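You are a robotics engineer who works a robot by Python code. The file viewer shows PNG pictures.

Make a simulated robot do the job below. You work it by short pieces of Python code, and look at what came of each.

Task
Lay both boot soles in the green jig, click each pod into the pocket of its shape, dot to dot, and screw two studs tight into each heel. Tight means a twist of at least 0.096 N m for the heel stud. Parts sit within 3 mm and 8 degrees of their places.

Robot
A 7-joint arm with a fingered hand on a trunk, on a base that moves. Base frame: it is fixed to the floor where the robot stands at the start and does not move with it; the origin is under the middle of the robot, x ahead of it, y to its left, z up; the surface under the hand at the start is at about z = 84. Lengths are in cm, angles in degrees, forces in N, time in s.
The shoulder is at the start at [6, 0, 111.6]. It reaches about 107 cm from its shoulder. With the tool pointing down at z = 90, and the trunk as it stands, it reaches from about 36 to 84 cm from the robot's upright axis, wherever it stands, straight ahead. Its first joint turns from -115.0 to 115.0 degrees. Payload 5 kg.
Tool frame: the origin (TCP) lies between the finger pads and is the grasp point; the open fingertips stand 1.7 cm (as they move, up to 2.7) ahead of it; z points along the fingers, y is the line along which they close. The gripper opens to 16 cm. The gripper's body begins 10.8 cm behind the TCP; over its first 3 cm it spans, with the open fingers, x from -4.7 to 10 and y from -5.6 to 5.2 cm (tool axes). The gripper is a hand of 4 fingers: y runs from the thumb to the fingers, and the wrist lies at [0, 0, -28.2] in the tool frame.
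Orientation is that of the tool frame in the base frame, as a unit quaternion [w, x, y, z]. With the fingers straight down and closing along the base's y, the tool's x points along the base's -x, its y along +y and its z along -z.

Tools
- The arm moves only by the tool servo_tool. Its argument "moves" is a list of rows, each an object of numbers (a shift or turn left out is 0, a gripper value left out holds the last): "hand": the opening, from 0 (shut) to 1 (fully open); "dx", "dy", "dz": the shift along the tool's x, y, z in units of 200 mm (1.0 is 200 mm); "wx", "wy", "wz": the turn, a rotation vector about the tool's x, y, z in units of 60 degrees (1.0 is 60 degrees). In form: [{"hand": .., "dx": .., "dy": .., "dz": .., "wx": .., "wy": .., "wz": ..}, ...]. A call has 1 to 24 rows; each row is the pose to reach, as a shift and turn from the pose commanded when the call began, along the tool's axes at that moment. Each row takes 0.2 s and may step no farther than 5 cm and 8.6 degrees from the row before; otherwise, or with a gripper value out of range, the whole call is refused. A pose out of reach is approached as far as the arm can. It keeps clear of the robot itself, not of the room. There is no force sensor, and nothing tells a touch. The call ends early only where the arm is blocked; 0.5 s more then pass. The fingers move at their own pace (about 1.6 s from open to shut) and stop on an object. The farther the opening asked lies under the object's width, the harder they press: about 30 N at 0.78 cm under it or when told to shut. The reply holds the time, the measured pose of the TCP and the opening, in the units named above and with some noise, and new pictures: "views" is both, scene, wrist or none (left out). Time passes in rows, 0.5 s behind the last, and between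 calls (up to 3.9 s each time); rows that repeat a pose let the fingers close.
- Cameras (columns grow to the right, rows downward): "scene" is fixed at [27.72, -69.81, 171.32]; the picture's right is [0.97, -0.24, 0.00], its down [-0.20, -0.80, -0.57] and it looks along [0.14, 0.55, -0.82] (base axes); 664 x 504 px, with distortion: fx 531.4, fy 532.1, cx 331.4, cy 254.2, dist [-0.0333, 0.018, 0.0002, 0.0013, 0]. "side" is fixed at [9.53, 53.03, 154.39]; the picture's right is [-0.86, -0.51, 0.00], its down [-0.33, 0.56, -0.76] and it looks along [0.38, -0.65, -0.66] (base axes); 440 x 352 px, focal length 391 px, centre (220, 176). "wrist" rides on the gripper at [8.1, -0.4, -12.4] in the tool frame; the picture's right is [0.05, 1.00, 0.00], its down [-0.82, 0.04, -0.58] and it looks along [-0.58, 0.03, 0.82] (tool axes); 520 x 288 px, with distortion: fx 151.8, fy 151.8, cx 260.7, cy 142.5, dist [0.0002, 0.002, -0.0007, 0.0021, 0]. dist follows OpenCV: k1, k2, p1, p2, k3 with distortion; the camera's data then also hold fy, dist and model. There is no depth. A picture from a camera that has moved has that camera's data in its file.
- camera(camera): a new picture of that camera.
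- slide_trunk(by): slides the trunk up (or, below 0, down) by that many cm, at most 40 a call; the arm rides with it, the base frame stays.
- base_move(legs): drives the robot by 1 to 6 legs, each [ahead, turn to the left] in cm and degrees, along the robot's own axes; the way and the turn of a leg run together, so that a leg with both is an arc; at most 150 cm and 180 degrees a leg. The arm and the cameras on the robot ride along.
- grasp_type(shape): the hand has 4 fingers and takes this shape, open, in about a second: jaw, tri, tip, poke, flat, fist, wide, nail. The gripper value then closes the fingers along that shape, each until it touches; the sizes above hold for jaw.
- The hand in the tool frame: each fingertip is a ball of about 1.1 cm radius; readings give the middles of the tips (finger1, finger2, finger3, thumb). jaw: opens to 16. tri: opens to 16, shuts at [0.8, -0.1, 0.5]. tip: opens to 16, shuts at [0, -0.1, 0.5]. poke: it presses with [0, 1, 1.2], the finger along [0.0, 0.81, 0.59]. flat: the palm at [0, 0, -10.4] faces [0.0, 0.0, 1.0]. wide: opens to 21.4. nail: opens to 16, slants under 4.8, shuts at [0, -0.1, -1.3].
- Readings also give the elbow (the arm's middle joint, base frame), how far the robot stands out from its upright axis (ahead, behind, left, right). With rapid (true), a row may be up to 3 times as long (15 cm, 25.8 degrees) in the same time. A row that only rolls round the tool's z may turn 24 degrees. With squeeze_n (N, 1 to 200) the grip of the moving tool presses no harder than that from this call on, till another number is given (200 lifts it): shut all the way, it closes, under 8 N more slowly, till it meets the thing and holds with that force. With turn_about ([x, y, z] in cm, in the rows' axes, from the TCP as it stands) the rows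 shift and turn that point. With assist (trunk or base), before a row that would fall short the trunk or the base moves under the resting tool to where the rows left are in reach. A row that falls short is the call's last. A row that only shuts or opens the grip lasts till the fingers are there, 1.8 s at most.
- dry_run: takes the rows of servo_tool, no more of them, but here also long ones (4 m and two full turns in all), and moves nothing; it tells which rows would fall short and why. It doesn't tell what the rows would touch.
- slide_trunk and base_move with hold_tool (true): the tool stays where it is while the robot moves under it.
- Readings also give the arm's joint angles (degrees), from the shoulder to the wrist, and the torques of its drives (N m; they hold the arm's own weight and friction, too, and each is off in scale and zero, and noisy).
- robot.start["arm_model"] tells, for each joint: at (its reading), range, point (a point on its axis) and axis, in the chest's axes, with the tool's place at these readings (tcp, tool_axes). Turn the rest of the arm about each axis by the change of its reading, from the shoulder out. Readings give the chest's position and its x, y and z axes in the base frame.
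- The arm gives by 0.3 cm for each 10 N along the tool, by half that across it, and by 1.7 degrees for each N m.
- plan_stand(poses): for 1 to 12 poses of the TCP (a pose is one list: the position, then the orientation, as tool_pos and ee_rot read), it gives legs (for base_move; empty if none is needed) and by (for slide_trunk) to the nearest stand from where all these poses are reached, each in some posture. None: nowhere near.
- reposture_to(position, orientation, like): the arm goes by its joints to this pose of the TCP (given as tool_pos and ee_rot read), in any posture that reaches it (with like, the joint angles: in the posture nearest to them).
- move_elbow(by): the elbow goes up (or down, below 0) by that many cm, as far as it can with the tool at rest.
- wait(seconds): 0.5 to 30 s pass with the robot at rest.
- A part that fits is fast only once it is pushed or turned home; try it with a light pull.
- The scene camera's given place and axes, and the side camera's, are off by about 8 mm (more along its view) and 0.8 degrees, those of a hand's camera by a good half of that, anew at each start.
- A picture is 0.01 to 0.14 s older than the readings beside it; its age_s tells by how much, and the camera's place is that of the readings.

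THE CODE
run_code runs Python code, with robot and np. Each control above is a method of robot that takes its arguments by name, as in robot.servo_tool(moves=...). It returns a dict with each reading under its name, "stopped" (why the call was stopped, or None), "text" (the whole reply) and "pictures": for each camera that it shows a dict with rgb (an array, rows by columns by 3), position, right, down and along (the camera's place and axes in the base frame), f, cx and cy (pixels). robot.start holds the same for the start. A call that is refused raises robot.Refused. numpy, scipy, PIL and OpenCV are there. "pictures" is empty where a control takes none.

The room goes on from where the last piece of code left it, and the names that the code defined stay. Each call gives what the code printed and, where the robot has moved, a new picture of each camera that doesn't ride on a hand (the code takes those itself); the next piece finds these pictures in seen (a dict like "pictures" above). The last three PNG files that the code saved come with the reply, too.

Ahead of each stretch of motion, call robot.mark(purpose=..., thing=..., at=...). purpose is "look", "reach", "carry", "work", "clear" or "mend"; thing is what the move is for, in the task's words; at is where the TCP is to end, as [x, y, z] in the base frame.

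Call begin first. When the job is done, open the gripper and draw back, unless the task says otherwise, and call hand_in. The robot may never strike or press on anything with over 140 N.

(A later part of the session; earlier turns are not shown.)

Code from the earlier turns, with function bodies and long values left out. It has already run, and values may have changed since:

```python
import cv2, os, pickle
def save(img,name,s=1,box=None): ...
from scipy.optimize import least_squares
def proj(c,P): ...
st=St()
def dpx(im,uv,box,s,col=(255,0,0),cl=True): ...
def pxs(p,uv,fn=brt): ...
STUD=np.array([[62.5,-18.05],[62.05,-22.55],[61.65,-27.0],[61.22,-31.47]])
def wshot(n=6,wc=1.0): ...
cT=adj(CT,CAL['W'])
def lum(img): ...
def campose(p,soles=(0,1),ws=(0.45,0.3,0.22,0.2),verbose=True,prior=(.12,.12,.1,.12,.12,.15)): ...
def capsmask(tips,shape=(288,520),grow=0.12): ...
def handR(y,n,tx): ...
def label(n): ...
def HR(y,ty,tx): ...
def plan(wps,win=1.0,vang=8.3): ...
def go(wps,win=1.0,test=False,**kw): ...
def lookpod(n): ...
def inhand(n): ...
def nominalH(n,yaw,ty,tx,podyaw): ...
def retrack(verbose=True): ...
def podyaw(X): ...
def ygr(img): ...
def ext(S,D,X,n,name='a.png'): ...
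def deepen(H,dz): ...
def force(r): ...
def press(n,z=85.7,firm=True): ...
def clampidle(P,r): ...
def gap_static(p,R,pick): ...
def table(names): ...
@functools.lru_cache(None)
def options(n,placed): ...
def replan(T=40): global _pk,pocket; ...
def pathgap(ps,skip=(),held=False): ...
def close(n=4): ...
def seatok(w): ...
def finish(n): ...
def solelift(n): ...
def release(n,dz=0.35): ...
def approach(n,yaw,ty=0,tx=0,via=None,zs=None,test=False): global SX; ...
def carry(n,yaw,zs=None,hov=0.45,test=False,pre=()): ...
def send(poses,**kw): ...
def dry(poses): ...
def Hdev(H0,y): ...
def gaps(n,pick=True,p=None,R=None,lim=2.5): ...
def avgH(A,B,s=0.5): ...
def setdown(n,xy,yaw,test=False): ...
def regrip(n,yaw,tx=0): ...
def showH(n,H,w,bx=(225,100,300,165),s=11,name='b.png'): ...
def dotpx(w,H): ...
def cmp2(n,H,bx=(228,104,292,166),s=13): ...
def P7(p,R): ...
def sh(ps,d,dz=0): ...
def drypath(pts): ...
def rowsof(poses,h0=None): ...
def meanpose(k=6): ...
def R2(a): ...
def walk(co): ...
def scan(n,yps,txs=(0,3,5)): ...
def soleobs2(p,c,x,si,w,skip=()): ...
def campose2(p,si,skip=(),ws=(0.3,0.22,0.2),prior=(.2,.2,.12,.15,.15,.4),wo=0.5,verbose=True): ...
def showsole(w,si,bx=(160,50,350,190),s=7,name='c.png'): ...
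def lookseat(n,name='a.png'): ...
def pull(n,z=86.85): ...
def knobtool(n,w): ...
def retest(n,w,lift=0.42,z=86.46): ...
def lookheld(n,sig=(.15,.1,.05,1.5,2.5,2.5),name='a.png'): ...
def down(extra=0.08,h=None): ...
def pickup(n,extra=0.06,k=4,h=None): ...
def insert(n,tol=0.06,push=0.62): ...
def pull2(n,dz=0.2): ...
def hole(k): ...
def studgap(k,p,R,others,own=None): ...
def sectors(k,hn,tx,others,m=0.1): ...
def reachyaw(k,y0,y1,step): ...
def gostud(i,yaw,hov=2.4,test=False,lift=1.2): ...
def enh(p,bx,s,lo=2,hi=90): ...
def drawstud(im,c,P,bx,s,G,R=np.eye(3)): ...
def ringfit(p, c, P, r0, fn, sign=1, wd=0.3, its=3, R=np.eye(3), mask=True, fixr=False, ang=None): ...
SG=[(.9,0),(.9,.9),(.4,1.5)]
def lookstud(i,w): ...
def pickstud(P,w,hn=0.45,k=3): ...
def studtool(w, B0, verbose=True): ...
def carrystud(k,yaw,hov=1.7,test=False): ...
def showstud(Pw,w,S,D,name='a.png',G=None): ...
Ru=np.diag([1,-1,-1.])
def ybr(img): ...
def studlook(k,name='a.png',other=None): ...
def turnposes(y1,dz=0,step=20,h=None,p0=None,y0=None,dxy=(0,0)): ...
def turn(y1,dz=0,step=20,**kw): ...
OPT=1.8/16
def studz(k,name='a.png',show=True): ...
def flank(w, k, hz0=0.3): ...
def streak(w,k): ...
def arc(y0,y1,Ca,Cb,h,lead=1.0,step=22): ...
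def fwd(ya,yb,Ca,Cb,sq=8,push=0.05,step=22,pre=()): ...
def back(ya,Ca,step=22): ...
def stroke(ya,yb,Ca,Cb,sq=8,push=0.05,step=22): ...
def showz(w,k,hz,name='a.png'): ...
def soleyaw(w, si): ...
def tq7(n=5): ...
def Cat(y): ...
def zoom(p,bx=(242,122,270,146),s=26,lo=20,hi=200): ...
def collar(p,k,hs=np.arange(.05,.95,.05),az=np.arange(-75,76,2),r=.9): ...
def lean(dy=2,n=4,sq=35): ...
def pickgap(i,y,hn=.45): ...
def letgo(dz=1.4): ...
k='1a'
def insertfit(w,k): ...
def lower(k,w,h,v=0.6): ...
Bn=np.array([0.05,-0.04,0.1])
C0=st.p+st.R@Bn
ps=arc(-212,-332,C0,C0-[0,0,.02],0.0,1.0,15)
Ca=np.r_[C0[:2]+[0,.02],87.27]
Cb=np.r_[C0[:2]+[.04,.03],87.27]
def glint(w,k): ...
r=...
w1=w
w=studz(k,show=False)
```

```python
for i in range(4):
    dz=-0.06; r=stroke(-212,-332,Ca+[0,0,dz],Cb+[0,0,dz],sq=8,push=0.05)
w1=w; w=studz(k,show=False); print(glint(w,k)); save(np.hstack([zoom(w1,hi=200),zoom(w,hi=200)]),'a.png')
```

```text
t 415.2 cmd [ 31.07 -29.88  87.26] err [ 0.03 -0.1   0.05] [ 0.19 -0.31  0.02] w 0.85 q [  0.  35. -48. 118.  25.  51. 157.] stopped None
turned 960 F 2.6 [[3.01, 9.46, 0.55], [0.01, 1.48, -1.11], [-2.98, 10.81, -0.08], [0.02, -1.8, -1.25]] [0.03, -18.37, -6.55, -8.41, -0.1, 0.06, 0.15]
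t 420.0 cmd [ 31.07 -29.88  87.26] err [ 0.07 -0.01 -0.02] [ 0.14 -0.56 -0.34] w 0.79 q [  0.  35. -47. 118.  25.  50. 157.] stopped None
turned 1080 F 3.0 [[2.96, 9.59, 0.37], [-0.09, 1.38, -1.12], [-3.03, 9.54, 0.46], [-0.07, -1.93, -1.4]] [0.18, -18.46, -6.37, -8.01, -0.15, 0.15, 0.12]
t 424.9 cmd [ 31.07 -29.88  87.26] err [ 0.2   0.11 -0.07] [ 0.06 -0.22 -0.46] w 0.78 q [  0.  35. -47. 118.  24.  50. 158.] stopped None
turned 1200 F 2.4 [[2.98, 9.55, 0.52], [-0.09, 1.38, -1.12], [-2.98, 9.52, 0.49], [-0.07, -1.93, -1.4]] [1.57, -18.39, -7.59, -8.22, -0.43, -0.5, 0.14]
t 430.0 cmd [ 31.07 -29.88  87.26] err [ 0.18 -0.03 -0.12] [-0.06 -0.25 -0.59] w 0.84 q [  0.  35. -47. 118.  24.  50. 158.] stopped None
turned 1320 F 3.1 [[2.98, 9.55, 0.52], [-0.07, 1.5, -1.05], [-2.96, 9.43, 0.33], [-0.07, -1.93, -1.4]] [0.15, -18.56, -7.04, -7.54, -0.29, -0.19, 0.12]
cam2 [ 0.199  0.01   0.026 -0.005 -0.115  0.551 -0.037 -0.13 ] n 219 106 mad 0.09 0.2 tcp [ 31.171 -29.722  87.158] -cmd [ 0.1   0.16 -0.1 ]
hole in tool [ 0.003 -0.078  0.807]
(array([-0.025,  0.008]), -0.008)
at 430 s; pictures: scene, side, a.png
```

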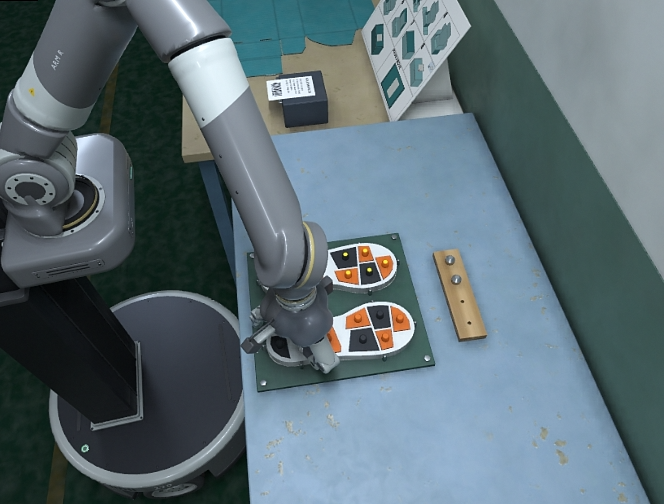

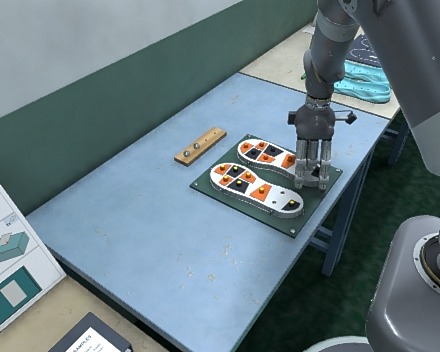

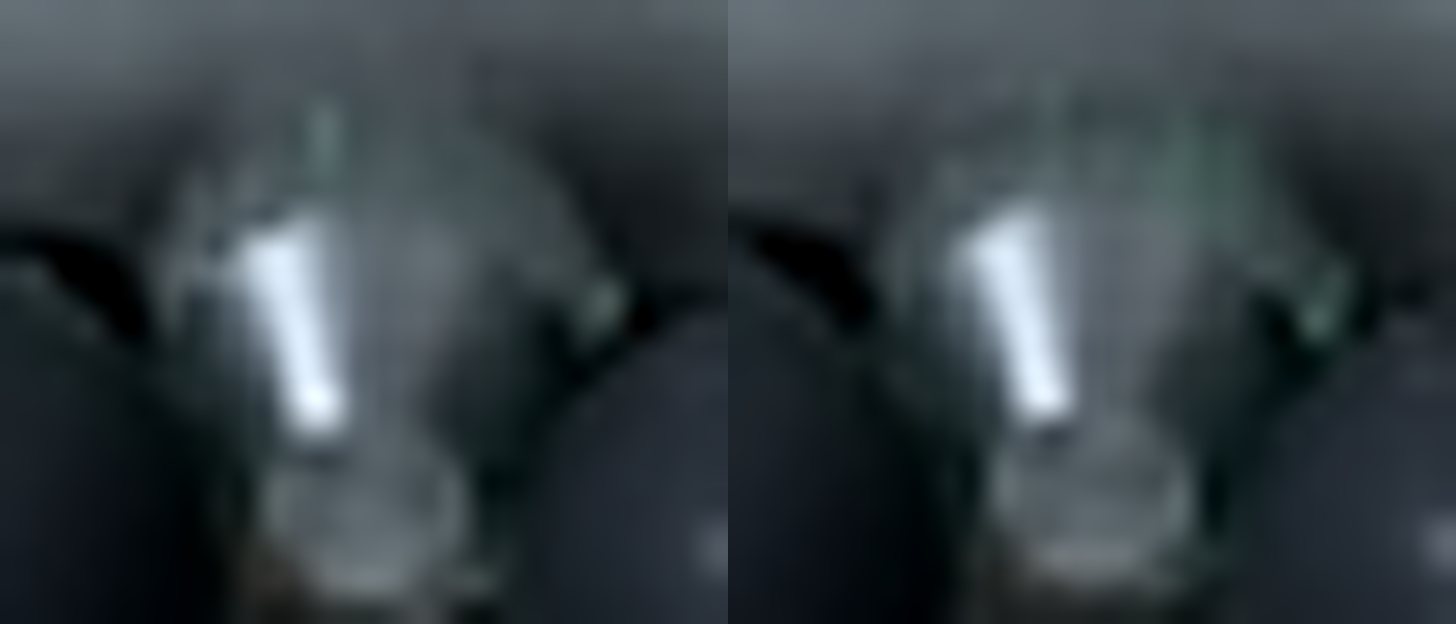

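```python
def tight(ya,yb,Ca,Cb,sq=20,push=0.05,step=16):
    Ra=HR(ya,0,st.tx); Ce=Cb-[0,0,push]
    ps=back(ya,Ca)+[(Ca-Ra@Bn,Ra,0.0)]+arc(ya,yb+6,Ca,Ce,0.0,2.0,step)+[(Ce-HR(y,0,st.tx)@Bn,HR(y,0,st.tx),0.0) for y in yb+np.array([3,1.6,.7,0])]
    t=dry(ps); assert 'every row' in t,t
    r=send(ps,rapid=True,squeeze_n=sq); st.yaw=yb; st.turned+=ya-yb; print('turned',st.turned,'F',round(force(r),1),r['fingertips'],r['joint torques']); return r
dz=np.array([0,0,-0.07]); r=tight(-212,-326,Ca+dz,Cb+dz)
w1=w; w=studz(k,show=False); print(glint(w,k)); save(np.hstack([zoom(w1,hi=200),zoom(w,hi=200)]),'a.png')
```

```text
t 435.6 cmd [ 31.07 -29.88  87.25] err [ 0.22 -0.01 -0.02] [ 0.18 -0.19  0.3 ] w 0.72 q [  2.  34. -45. 118.  23.  50. 153.] stopped None
turned 1434 F 4.9 [[3.03, 9.37, 0.39], [0.03, 1.4, -1.08], [-3.04, 9.5, 0.36], [-0.07, -1.93, -1.4]] [0.72, -17.49, -6.99, -7.72, 0.01, -0.42, 0.24]
cam2 [ 0.174 -0.059  0.035  0.137  0.081  0.187 -0.038 -0.095] n 175 101 mad 0.09 0.23 tcp [ 31.131 -29.707  87.223] -cmd [ 0.06  0.17 -0.03]
hole in tool [-0.013 -0.112  0.872]
(array([-0.055,  0.055]), -0.0)
at 436 s; pictures: scene, side, a.png
```

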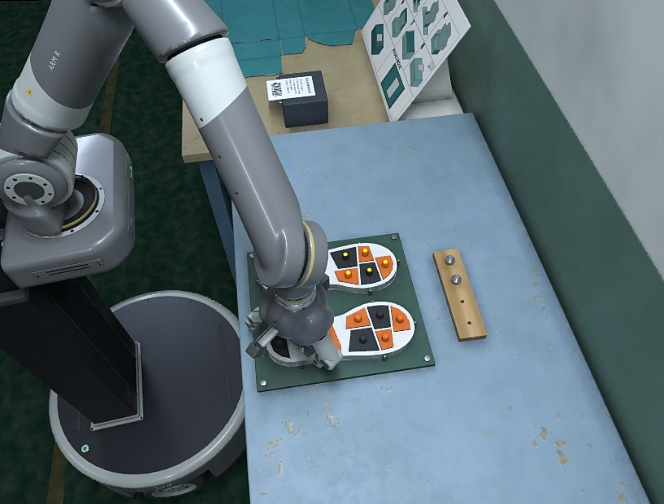

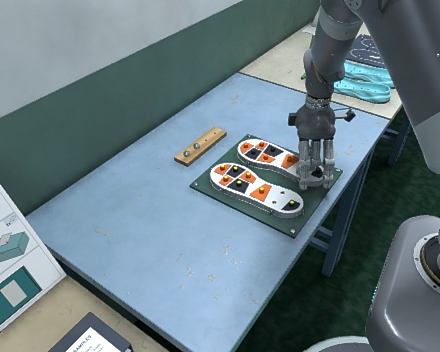

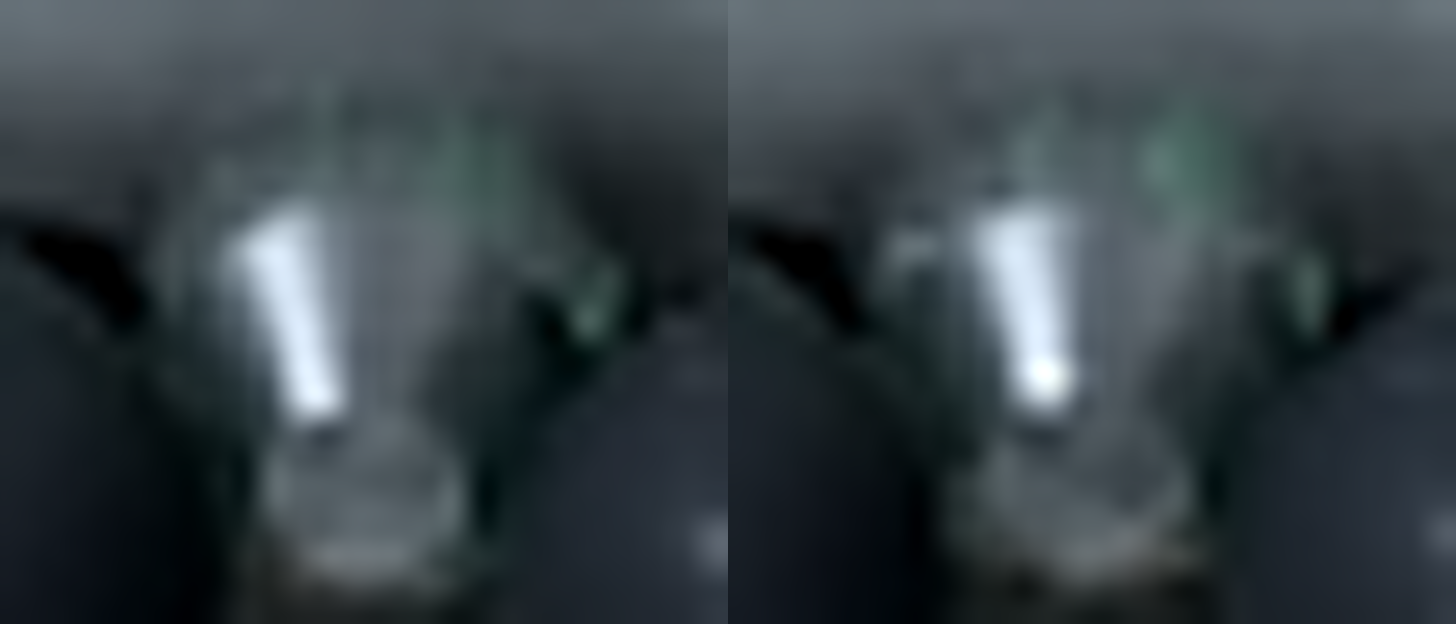

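```python
r=lean(3,4,sq=30); tq7(2)
```

```text
t 436.6 cmd [ 31.07 -29.88  87.25] err [ 0.13 -0.04  0.13] [-0.13 -0.39  0.47] w 0.66 q [  1.  34. -46. 118.  24.  50. 155.] stopped None
[1.1, 34.3, -46.1, 117.8, 23.9, 49.8, 154.9] [0.87, -17.46, -7.14, -7.8, 0.0, -0.63, 0.26] [[3.0, 9.54, 0.38], [-0.03, 1.49, -1.18], [-3.04, 9.5, 0.36], [-0.01, -1.84, -1.32]]
q7 torque [0.26, 0.27, 0.29] mean 0.273
at 438 s; pictures: scene, side
```

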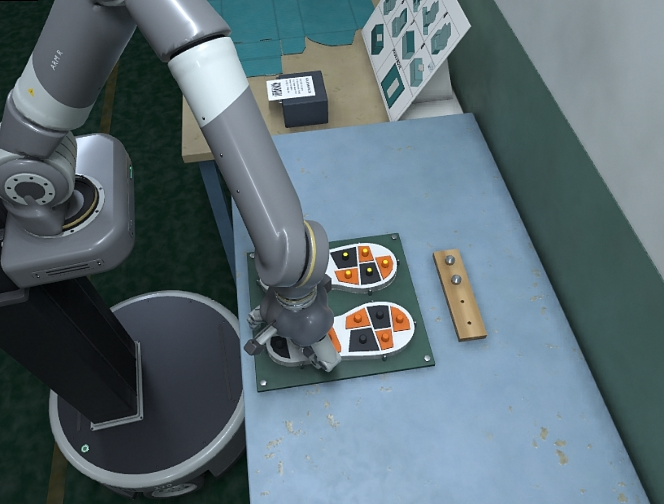

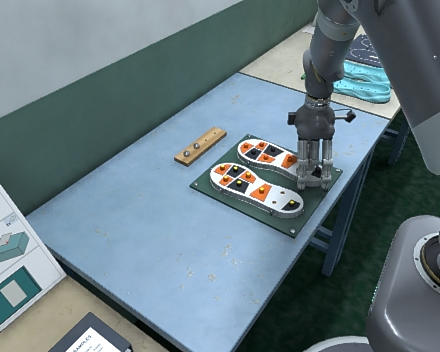

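```python
Cl=np.r_[Cb[:2],87.08]
for y in(-305,-308,-315,-328): print(y,{a:round(float(b),2) for a,b in studgap(k,hole(k)+[0,0,.6]-HR(y,0,0)@[0,-.1,.1],HR(y,0,0),['1b']).items()})
r=tight(-307,-328,Cl,Cl,sq=30,push=0.02,step=6); tq7(2)
w1=w; w=studz(k,show=False); print(glint(w,k)); save(np.hstack([zoom(w1,hi=200),zoom(w,hi=200)]),'a.png')
```

```text
-305 {'knobh': 0.1, 'studh': 1.75, 'knobi': 3.56, 'studi': 4.83, 'pin': 0.95, 'plate': 0.99, 'sole': 1.58}
-308 {'knobh': 0.17, 'studh': 1.64, 'knobi': 3.52, 'studi': 4.63, 'pin': 0.92, 'plate': 0.99, 'sole': 1.58}
-315 {'knobh': 0.4, 'studh': 1.37, 'knobi': 3.5, 'studi': 4.2, 'pin': 1.16, 'plate': 0.99, 'sole': 1.75}
-328 {'knobh': 0.97, 'studh': 0.88, 'knobi': 3.74, 'studi': 3.56, 'pin': 1.46, 'plate': 0.99, 'sole': 0.61}
t 441.5 cmd [ 31.07 -29.88  87.16] err [ 0.05  0.04 -0.02] [0.   0.   0.27] w 0.63 q [  2.  34. -46. 118.  23.  50. 155.] stopped None
turned 1455 F 2.9 [[3.0, 9.54, 0.38], [-0.03, 1.49, -1.18], [-3.01, 9.95, 0.3], [-0.01, -1.84, -1.32]] [-0.37, -18.05, -5.8, -8.95, 0.53, -0.19, 0.3]
q7 torque [0.3, 0.29, 0.3] mean 0.297
cam2 [ 0.149 -0.034  0.016  0.144  0.028  0.424 -0.027 -0.078] n 184 100 mad 0.09 0.27 tcp [ 31.004 -29.78   87.081] -cmd [-0.06  0.1  -0.08]
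hole in tool [-0.167 -0.117  0.729]
(array([-0.107, -0.004]), -0.056)
at 443 s; pictures: scene, side, a.png
```

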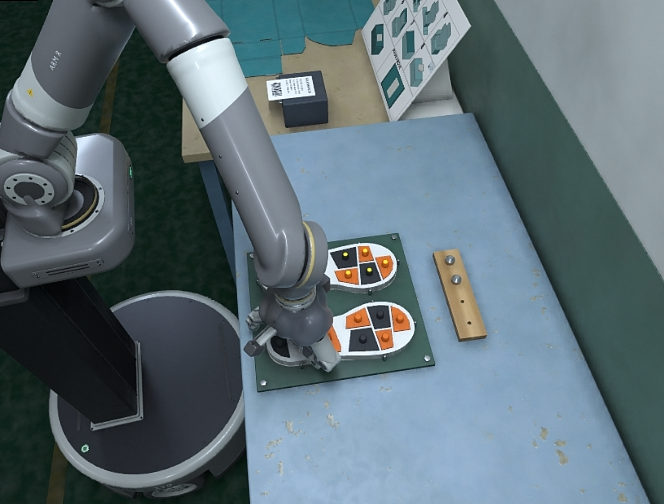

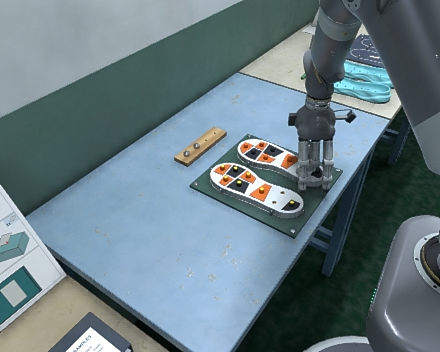

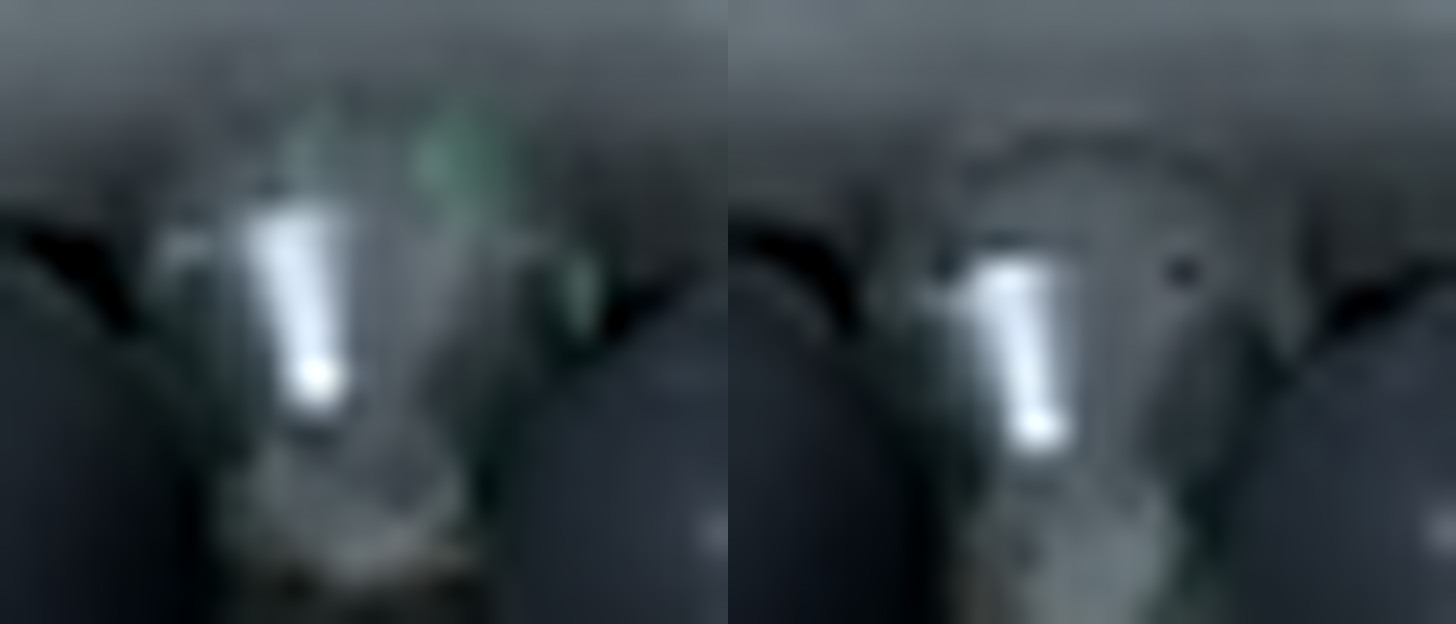

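```python
r=lean(3,5,sq=35); tq7(2)
```

```text
t 443.7 cmd [ 31.07 -29.88  87.16] err [ 0.09 -0.04  0.  ] [-0.03  0.11  0.18] w 0.6 q [  1.  35. -46. 118.  24.  50. 157.] stopped None
[0.9, 34.8, -46.4, 117.7, 23.8, 50.1, 157.2] [-0.4, -19.22, -6.68, -10.04, 0.49, -0.3, 0.24] [[3.0, 9.54, 0.38], [-0.01, 1.44, -1.05], [-3.01, 9.95, 0.3], [-0.01, -1.84, -1.32]]
q7 torque [0.24, 0.22, 0.23] mean 0.23
at 445 s; pictures: scene, side
```

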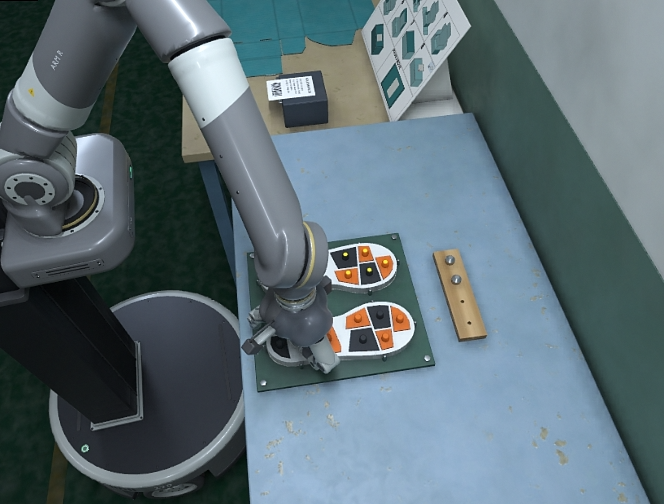

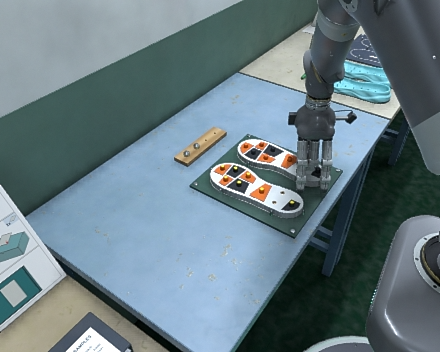

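```python
robot.mark(purpose='clear',thing='heel stud',at=[float(a) for a in st.p+[0,0,1.4]])
C=st.p+st.R@Bn; ps=[(st.p,st.R,OPT)]+[(C+[0,0,1.4*z]-HR(st.yaw-3*s,0,0)@Bn,HR(st.yaw-3*s,0,0),OPT) for s,z in zip((.2,.4,.6,.8,1),(.2,.55,.85,1,1))]
r=send(ps,squeeze_n=20); st.yaw-=3; print(r['joint angles'],r['joint torques']); tq7(3)
w=wshot(12); save(np.hstack([enh(w,(226,104,286,152),12,2,97)]),'a.png')
```

```text
t 447.2 cmd [ 31.08 -29.88  88.56] err [ 0.03 -0.1  -0.11] [ 0.03 -0.11  0.02] w 1.91 q [ -3.  35. -52. 118.  25.  54. 158.] stopped None
[-3.1, 35.2, -51.6, 117.5, 24.8, 53.5, 157.8] [-0.34, -18.84, -6.71, -8.3, -0.08, 0.17, 0.13]
q7 torque [0.13, 0.11, 0.11, 0.11] mean 0.115
at 449 s; pictures: scene, side, a.png
```

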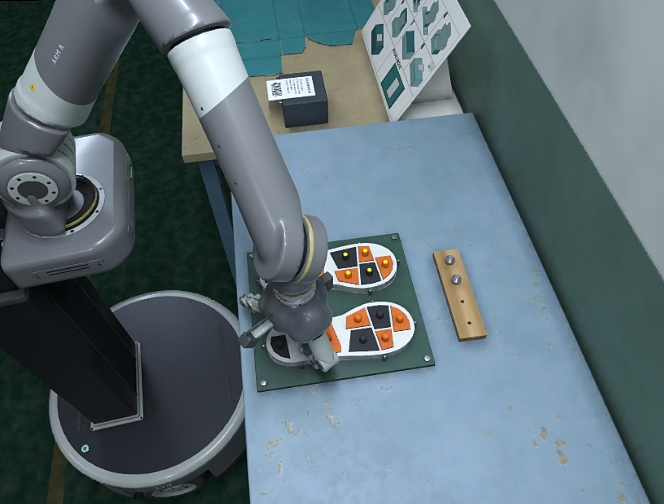

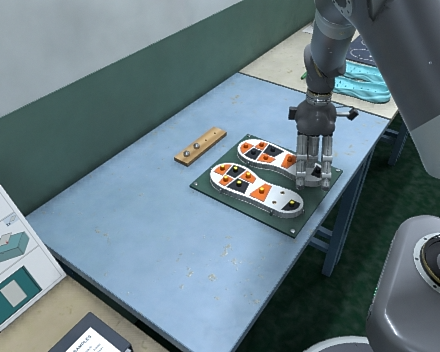

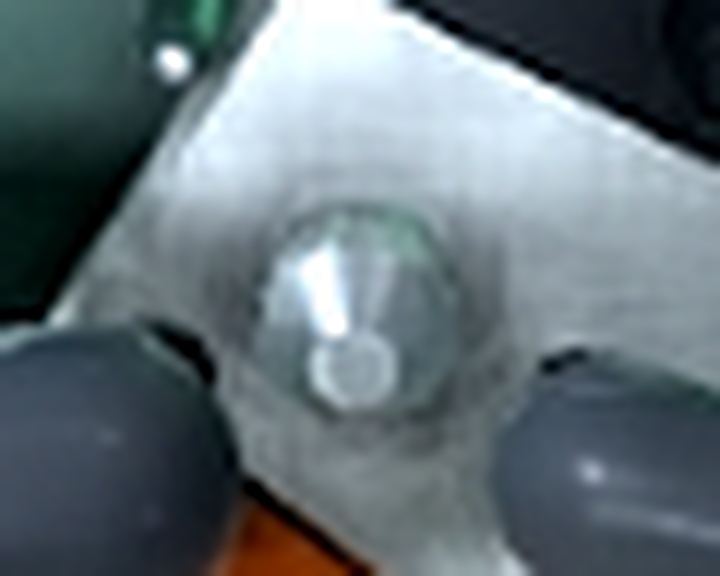

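```python
for y in [-130,-135,-140,-145,-150]: print(y,pickgap(1,y)[0])
gostud(1,-135,test=True,lift=0.8)
r=gostud(1,-135,lift=0.8); print(r['joint torques'])
w=wshot(10); w['hm']=capsmask(r['fingertips']); campose(w); P=lookstud(1,w)
bx=(232,96,288,152); im=enh(w,bx,12,2,98); im2=im.copy(); drawstud(im2,w['c'],P,bx,12,SG); save(np.hstack([im,im2]),'a.png')
```

```text
-130 {'studh': 1.66, 'studi': 9.0, 'pin': 13.82, 'plate': 12.58, 'block': 2.46, 'sole': 14.61}
-135 {'studh': 1.46, 'studi': 9.0, 'pin': 13.14, 'plate': 11.89, 'block': 1.83, 'sole': 13.92}
-140 {'studh': 1.26, 'studi': 9.0, 'pin': 12.44, 'plate': 11.17, 'block': 1.13, 'sole': 13.21}
-145 {'studh': 0.98, 'studi': 9.0, 'pin': 11.71, 'plate': 10.42, 'block': 0.35, 'sole': 12.47}
-150 {'studh': 0.67, 'studi': 9.0, 'pin': 10.95, 'plate': 9.64, 'block': -0.45, 'sole': 11.71}
24 {'rapid': True} every row is in reach
t 453.9 cmd [ 62.12 -22.62  88.35] err [ 0.11 -0.22 -0.06] [-0.04  0.11  0.18] w 2.38 q [ 18.  55.  -1.  61. -20.  75.   5.] stopped None
[0.37, -33.21, -0.46, -12.05, 0.07, -0.15, 0.14]
cam [ 0.186  0.014  0.013  0.047  0.031 -0.028 -0.052] n 179 mad 0.14 tcp [ 62.257 -22.731  88.283] -cmd [ 0.14 -0.11 -0.07]
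stud [ 62.1   -22.575  86.05 ] 0.892 0.016 60
at 454 s; pictures: scene, side, a.png
```

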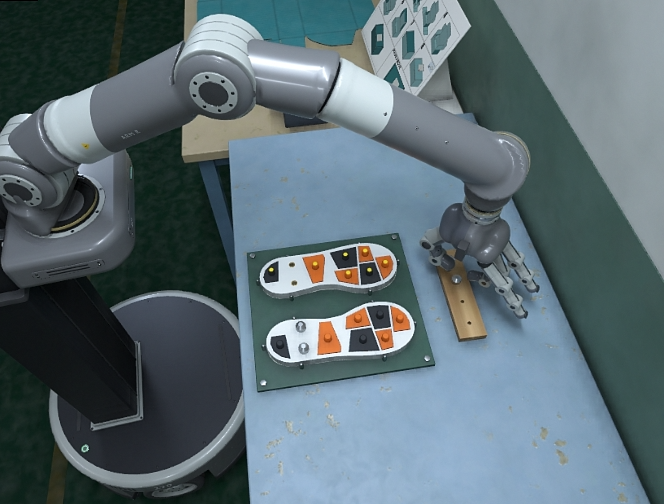

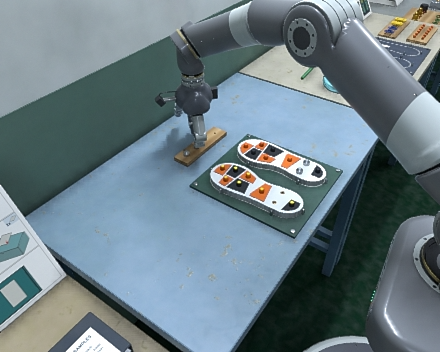

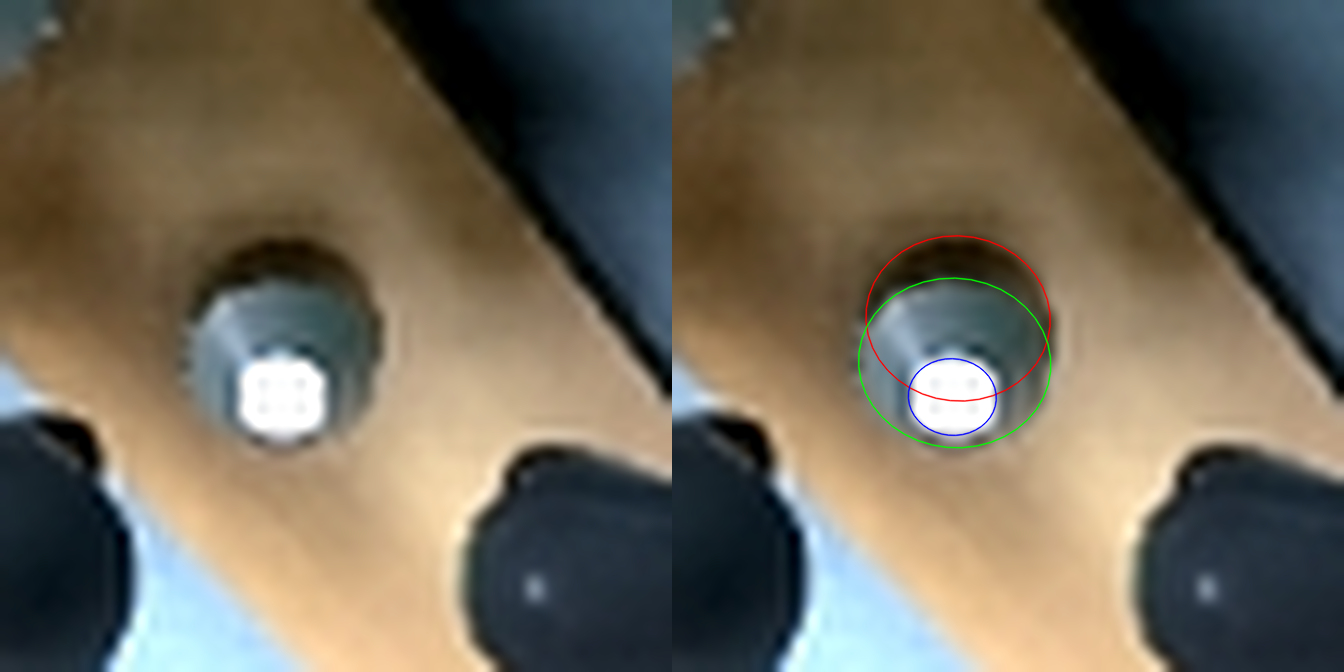

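```python
w=pickstud(P,w,hn=0.47)
B0=w['tR'].T@(P-w['tp']); print('B0',B0)
st.B=studtool(w,np.array([0.05,-0.15,B0[2]])); print(st.B); STUD[1]=[200,200]
bx=(236,112,276,152); im=enh(w,bx,16,2,98); im2=im.copy(); drawstud(im2,cT,st.B,bx,16,SG,Ru); save(np.hstack([im,im2]),'a.png')
SX,S,D=retrack()
for hn in(.6,.7,.8):
    print(hn,'0b first',sectors('0b',hn,0,['1a','1b']),'0a second',sectors('0a',hn,0,['0b','1a','1b']))
    print(hn,'0a first',sectors('0a',hn,0,['1a','1b']),'0b second',sectors('0b',hn,0,['0a','1a','1b']))
```

```text
dv [-0.065  0.065 -2.563]
t 455.0 cmd [ 62.06 -22.56  85.79] err [ 0.19 -0.16 -0.04] [-0.04  0.11  0.03] w 2.38 q [ 18.  57.  -1.  62. -19.  72.   6.] stopped None
t 456.9 cmd [ 62.06 -22.56  85.79] err [ 0.16 -0.19 -0.04] [-0.04  0.11  0.03] w 0.97 q [ 18.  57.  -1.  62. -19.  72.   6.] stopped None
[[3.01, 10.44, 0.04], [0.07, 1.38, -1.24], [-2.95, 10.46, 0.08], [0.01, -1.88, -1.45]] [0.05, -32.18, -0.62, -11.43, -0.02, -0.17, 0.12]
cam [ 0.145  0.018 -0.05   0.053  0.008  0.075  0.001] n 144 mad 0.16 tcp [ 62.23  -22.694  85.81 ] -cmd [ 0.18 -0.14  0.02]
B0 [-0.008 -0.178  0.66 ]
top [ 0.021 -0.169 -0.84 ] 0.006
[ 0.021 -0.169  0.66 ]
sole 0 [ 39.686 -14.771  -4.807] moved [ 0.   -0.    0.01] vs jig [-0.09  0.01  0.07] n 400 0.15
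sole 1 [ 38.672 -28.594  -4.86 ] moved [-0.01 -0.08  0.74] vs jig [ 0.15 -0.08 -0.07] n 399 0.15
0.6 0b first [(-24, 120, 144)] 0a second [(-336, -306, 30), (-279, -267, 12), (-243, -216, 27), (-159, -159, 0), (-54, -33, 21)]
0.6 0a first [(-279, -267, 12), (-243, -216, 27), (-189, -186, 3), (-159, -159, 0), (-54, 54, 108)] 0b second [(-342, -240, 102)]
0.7 0b first [(-24, 120, 144)] 0a second [(-339, -261, 78), (-252, -216, 36), (-159, -159, 0), (-54, -30, 24)]
0.7 0a first [(-252, -216, 36), (-189, -186, 3), (-159, -159, 0), (-54, 99, 153)] 0b second [(-345, -240, 105)]
0.8 0b first [(-24, 120, 144)] 0a second [(-342, -213, 129), (-162, -159, 3), (-54, -27, 27)]
0.8 0a first [(-189, -183, 6), (-162, -159, 3), (-54, 147, 201)] 0b second [(-345, -240, 105), (-24, -24, 0)]
at 457 s; pictures: scene, side, a.png
```

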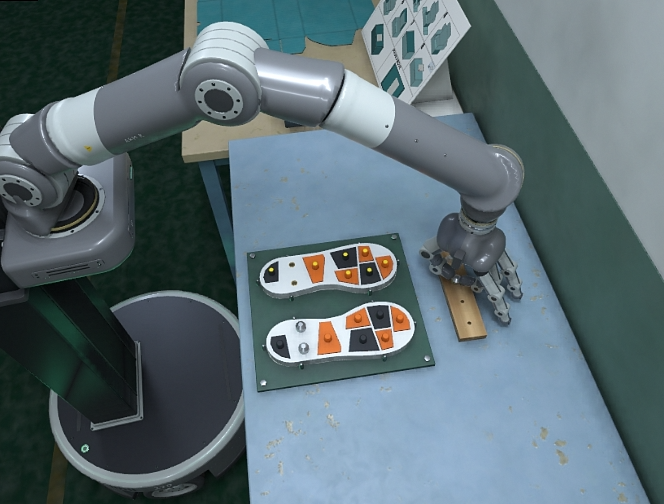

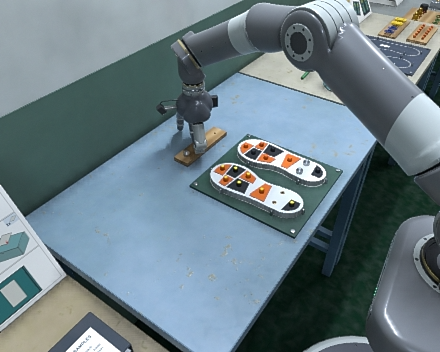

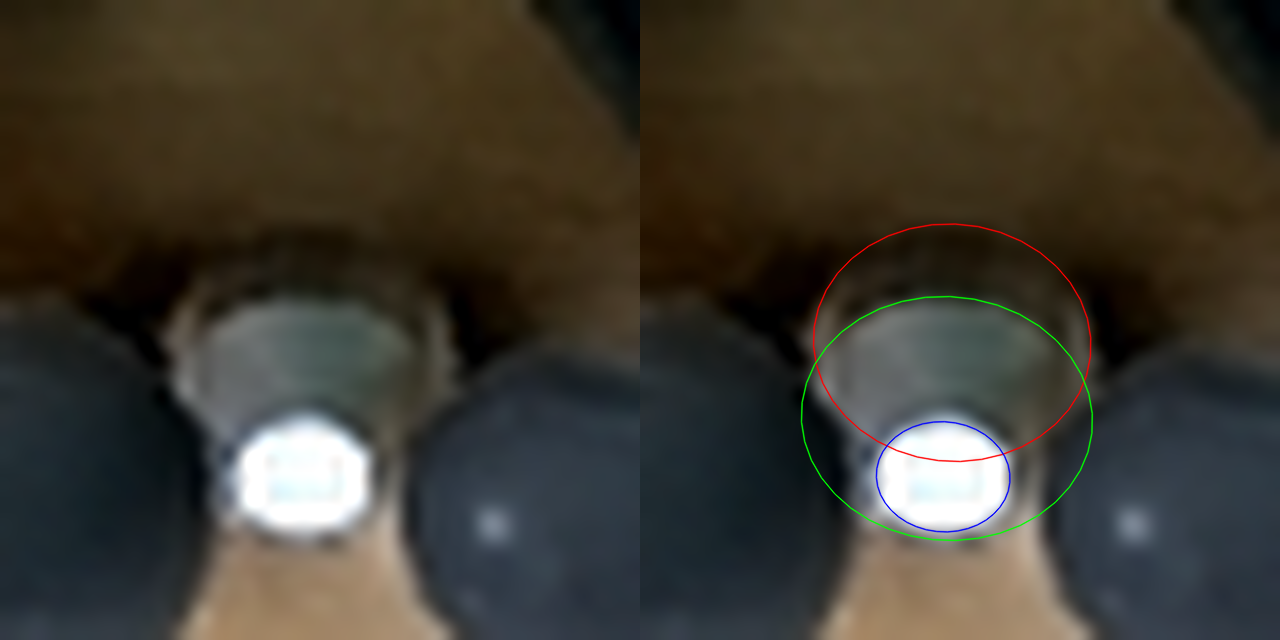

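```python
k='0b'; st.HO=np.zeros(3); st.B=np.array([0.01,-0.16,0.65])
ps=carrystud(k,-243,test=True)
r=carrystud(k,-243)
w=wshot(10); w['hm']=capsmask(r['fingertips']); campose2(w,0); st.w=w
Pc=insertfit(w,k)
bx=(240,118,272,150); im=enh(w,bx,21,2,95); im2=im.copy(); drawstud(im2,cT,st.B,bx,21,SG,Ru); t=np.linspace(0,2*np.pi,40); dpx(im2,proj(w['c'],Pc+.575*np.c_[np.cos(t),np.sin(t),0*t]),bx,21,(255,255,0)); save(np.hstack([im,im2]),'a.png')
print('stud from hole',(w['tp']+w['tR']@st.B-Pc).round(3))
```

```text
19 {} every row is in reach
t 461.1 cmd [ 32.07 -16.35  88.71] err [ 0.04 -0.07 -0.04] [-0.14  0.22 -0.09] w 0.91 q [ -2.  20. -28. 128.   5.  41. 105.] stopped None
[[2.98, 10.17, 0.07], [0.07, 1.38, -1.24], [-2.95, 10.15, 0.22], [0.01, -1.88, -1.45]] [0.19, -16.78, -2.13, -8.48, -0.11, 0.12, 0.07]
cam2 [ 0.054 -0.089 -0.071  0.09   0.031  0.222 -0.046 -0.089] n 257 133 mad 0.12 0.23 tcp [ 32.178 -16.446  88.726] -cmd [ 0.11 -0.09  0.01]
insert [-0.008 -0.073  0.   ] 0.57 0.005 29
stud from hole [ 0.114 -0.022  1.711]
at 461 s; pictures: scene, side, a.png
```

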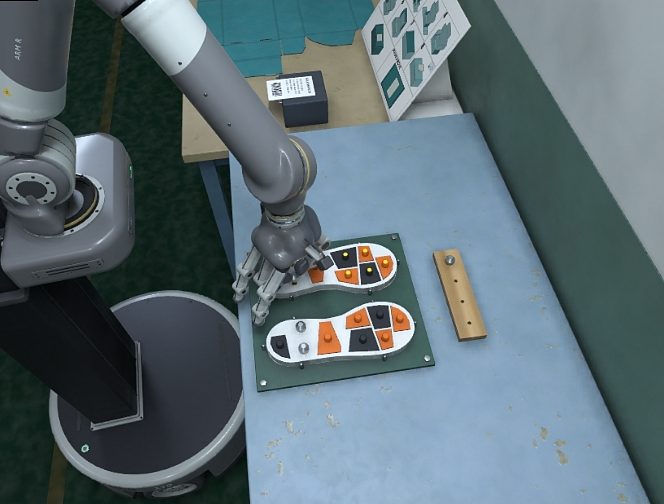

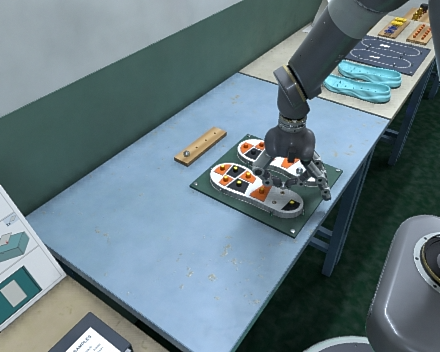

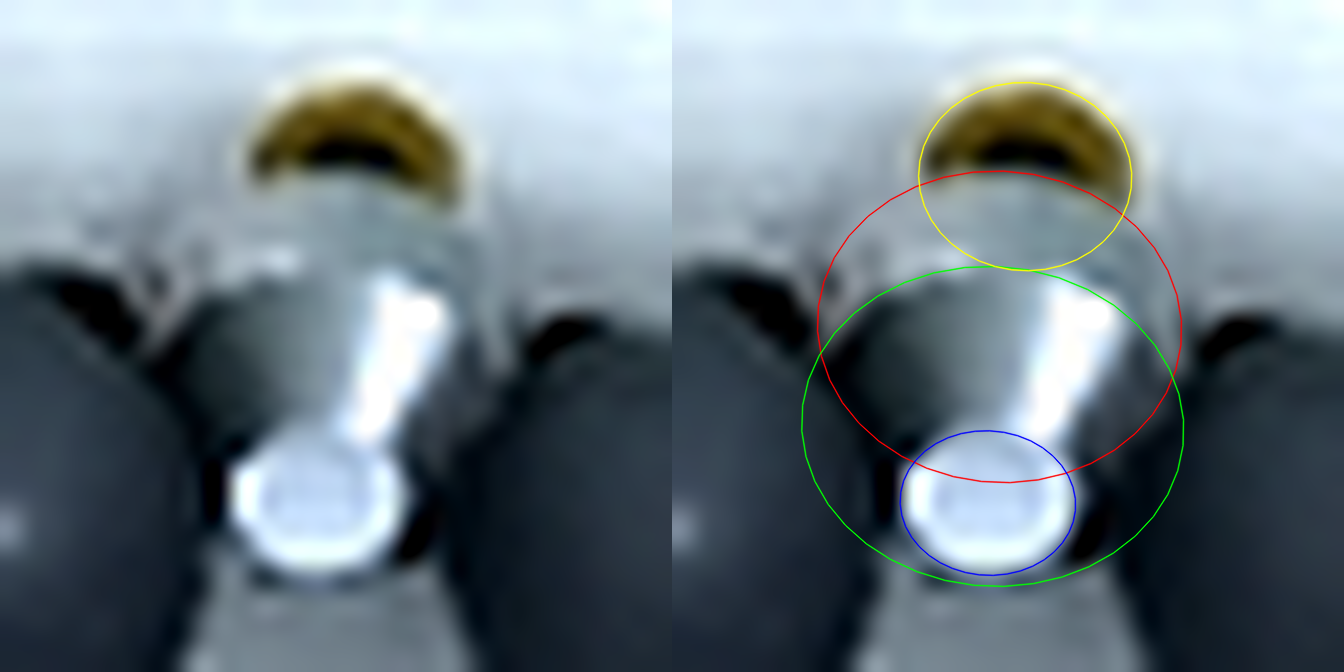

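```python
st.B=np.array([0.02,-0.15,0.65]); st.HO=Pc-hole(k)
r=lower(k,w,0.85); w=studlook(k)
```

```text
dv [-0.11   0.036 -0.861]
t 462.1 cmd [ 31.96 -16.32  87.85] err [ 0.18 -0.    0.06] [-0.28 -0.23 -0.09] w 0.91 q [ -1.  20. -27. 129.   7.  39. 104.] stopped None
F 2.3 [0.2, -16.02, -2.14, -7.74, 0.03, -0.04, 0.14]
cam2 [ 0.004 -0.011  0.033  0.143  0.046  0.202 -0.051 -0.107] n 248 133 mad 0.11 0.24 tcp [ 32.06  -16.359  87.887] -cmd [ 0.1  -0.04  0.03]
stud (as gripped) from hole [-0.002  0.05   0.873]
at 462 s; pictures: scene, side, a.png
```

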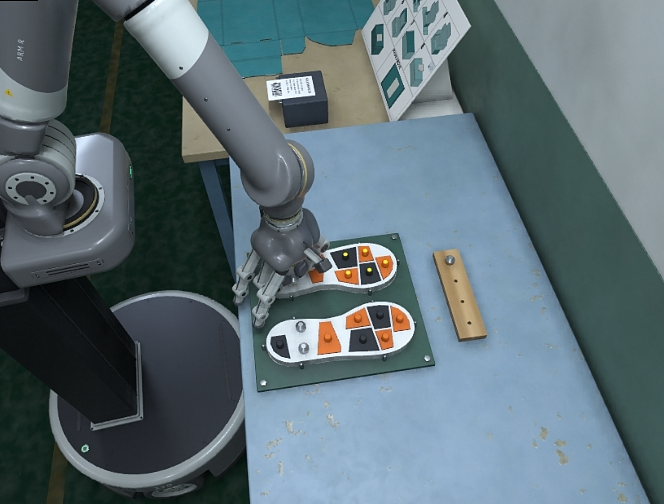

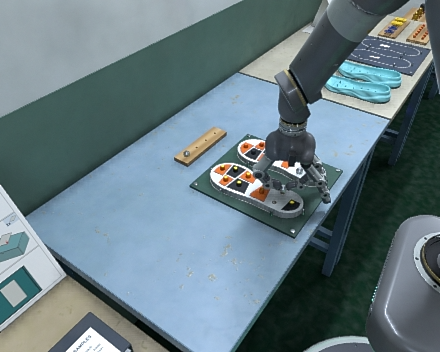

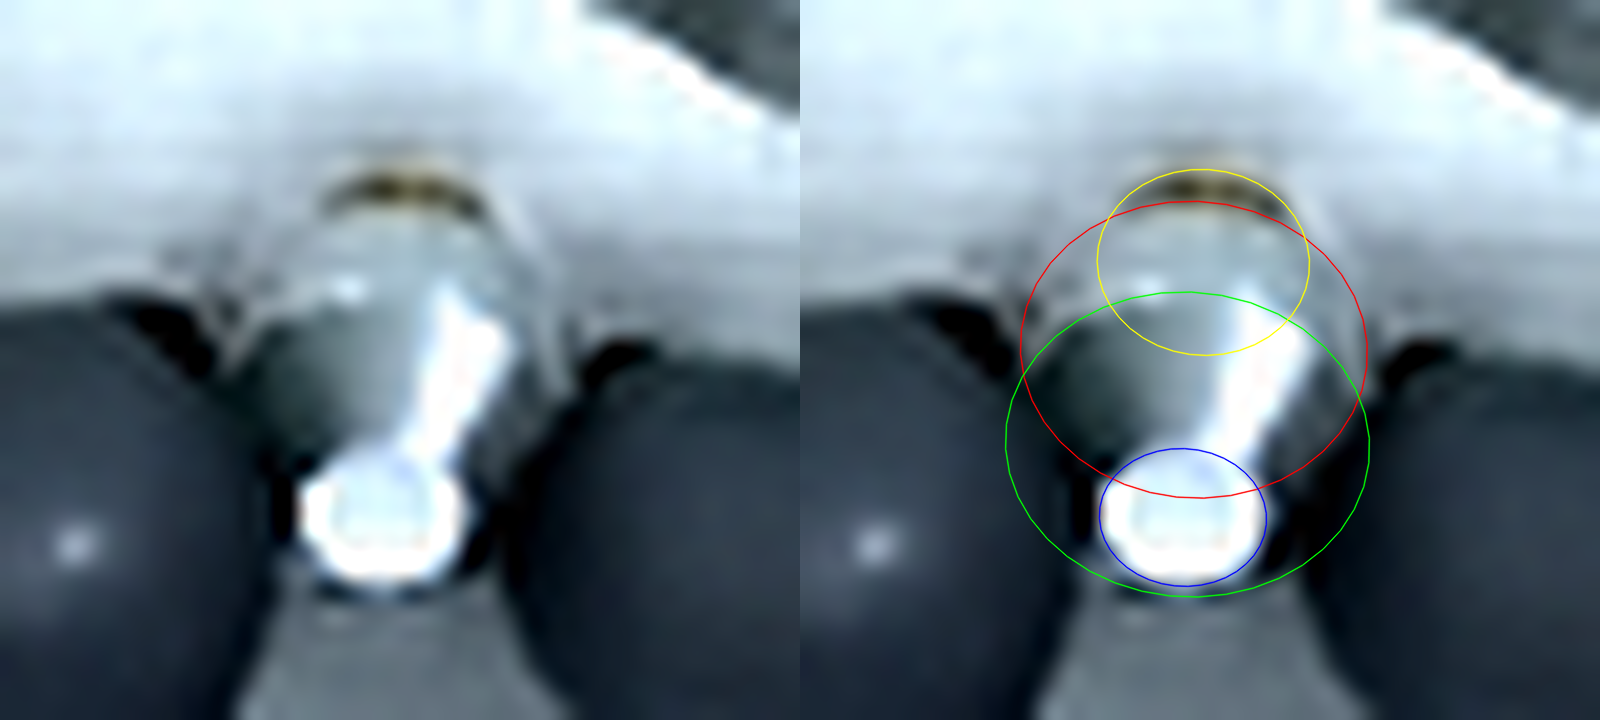

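```python
st.tq0=(st.tq0+np.array(st.r['joint torques']))/2
p1=st.p+[0.0,-0.03,-0.65]
r=go([(np.r_[p1[:2],st.p[2]-.2],None,None,.3),(p1,None,None,.3)],win=0.5); print('F',round(force(r),1),r['joint torques']); w=studlook(k)
C0=st.p+st.R@Bn; ps=arc(-243,-381,C0,C0-[0,0,.02],0.0,1.0,15); print(dry(ps))
for y in(-243,-260,-280,-300,-330,-360,-375,-381): print(y,{a:round(float(b),2) for a,b in studgap(k,hole(k)+[0,0,.6]-HR(y,0,0)@[0,-.1,.1],HR(y,0,0),['1a','1b']).items()})
```

```text
t 463.0 cmd [ 31.96 -16.35  87.2 ] err [ 0.09 -0.    0.08] [-0.28 -0.23 -0.09] w 0.96 q [ -0.  21. -27. 129.   8.  38. 104.] stopped None
F 2.2 [0.48, -15.28, -3.12, -7.88, -0.22, -0.63, 0.16]
cam2 [ 0.006  0.122 -0.048  0.314  0.005  0.238 -0.028 -0.118] n 248 127 mad 0.12 0.24 tcp [ 32.043 -16.374  87.374] -cmd [ 0.08 -0.02  0.17]
stud (as gripped) from hole [-0.019  0.033  0.36 ]
every row is in reach
-243 {'knobh': 0.12, 'studh': 5.79, 'knobi': 3.74, 'studi': 4.46, 'pin': 2.1, 'plate': 1.0, 'sole': 0.8}
-260 {'knobh': 0.32, 'studh': 7.25, 'knobi': 4.11, 'studi': 7.02, 'pin': 1.79, 'plate': 1.0, 'sole': 2.34}
-280 {'knobh': 1.04, 'studh': 7.39, 'knobi': 3.02, 'studi': 9.0, 'pin': 1.19, 'plate': 1.07, 'sole': 1.7}
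-300 {'knobh': 0.28, 'studh': 6.13, 'knobi': 2.92, 'studi': 9.0, 'pin': 1.45, 'plate': 1.0, 'sole': 1.6}
-330 {'knobh': 0.54, 'studh': 3.76, 'knobi': 2.82, 'studi': 9.0, 'pin': 1.97, 'plate': 1.0, 'sole': 1.56}
-360 {'knobh': 2.25, 'studh': 2.6, 'knobi': 4.09, 'studi': 9.0, 'pin': 2.38, 'plate': 1.0, 'sole': 1.98}
-375 {'knobh': 2.21, 'studh': 2.69, 'knobi': 3.67, 'studi': 9.0, 'pin': 1.55, 'plate': 1.0, 'sole': 1.28}
-381 {'knobh': 1.81, 'studh': 2.86, 'knobi': 3.25, 'studi': 9.0, 'pin': 1.53, 'plate': 1.0, 'sole': 0.71}
at 463 s; pictures: scene, side, a.png
```

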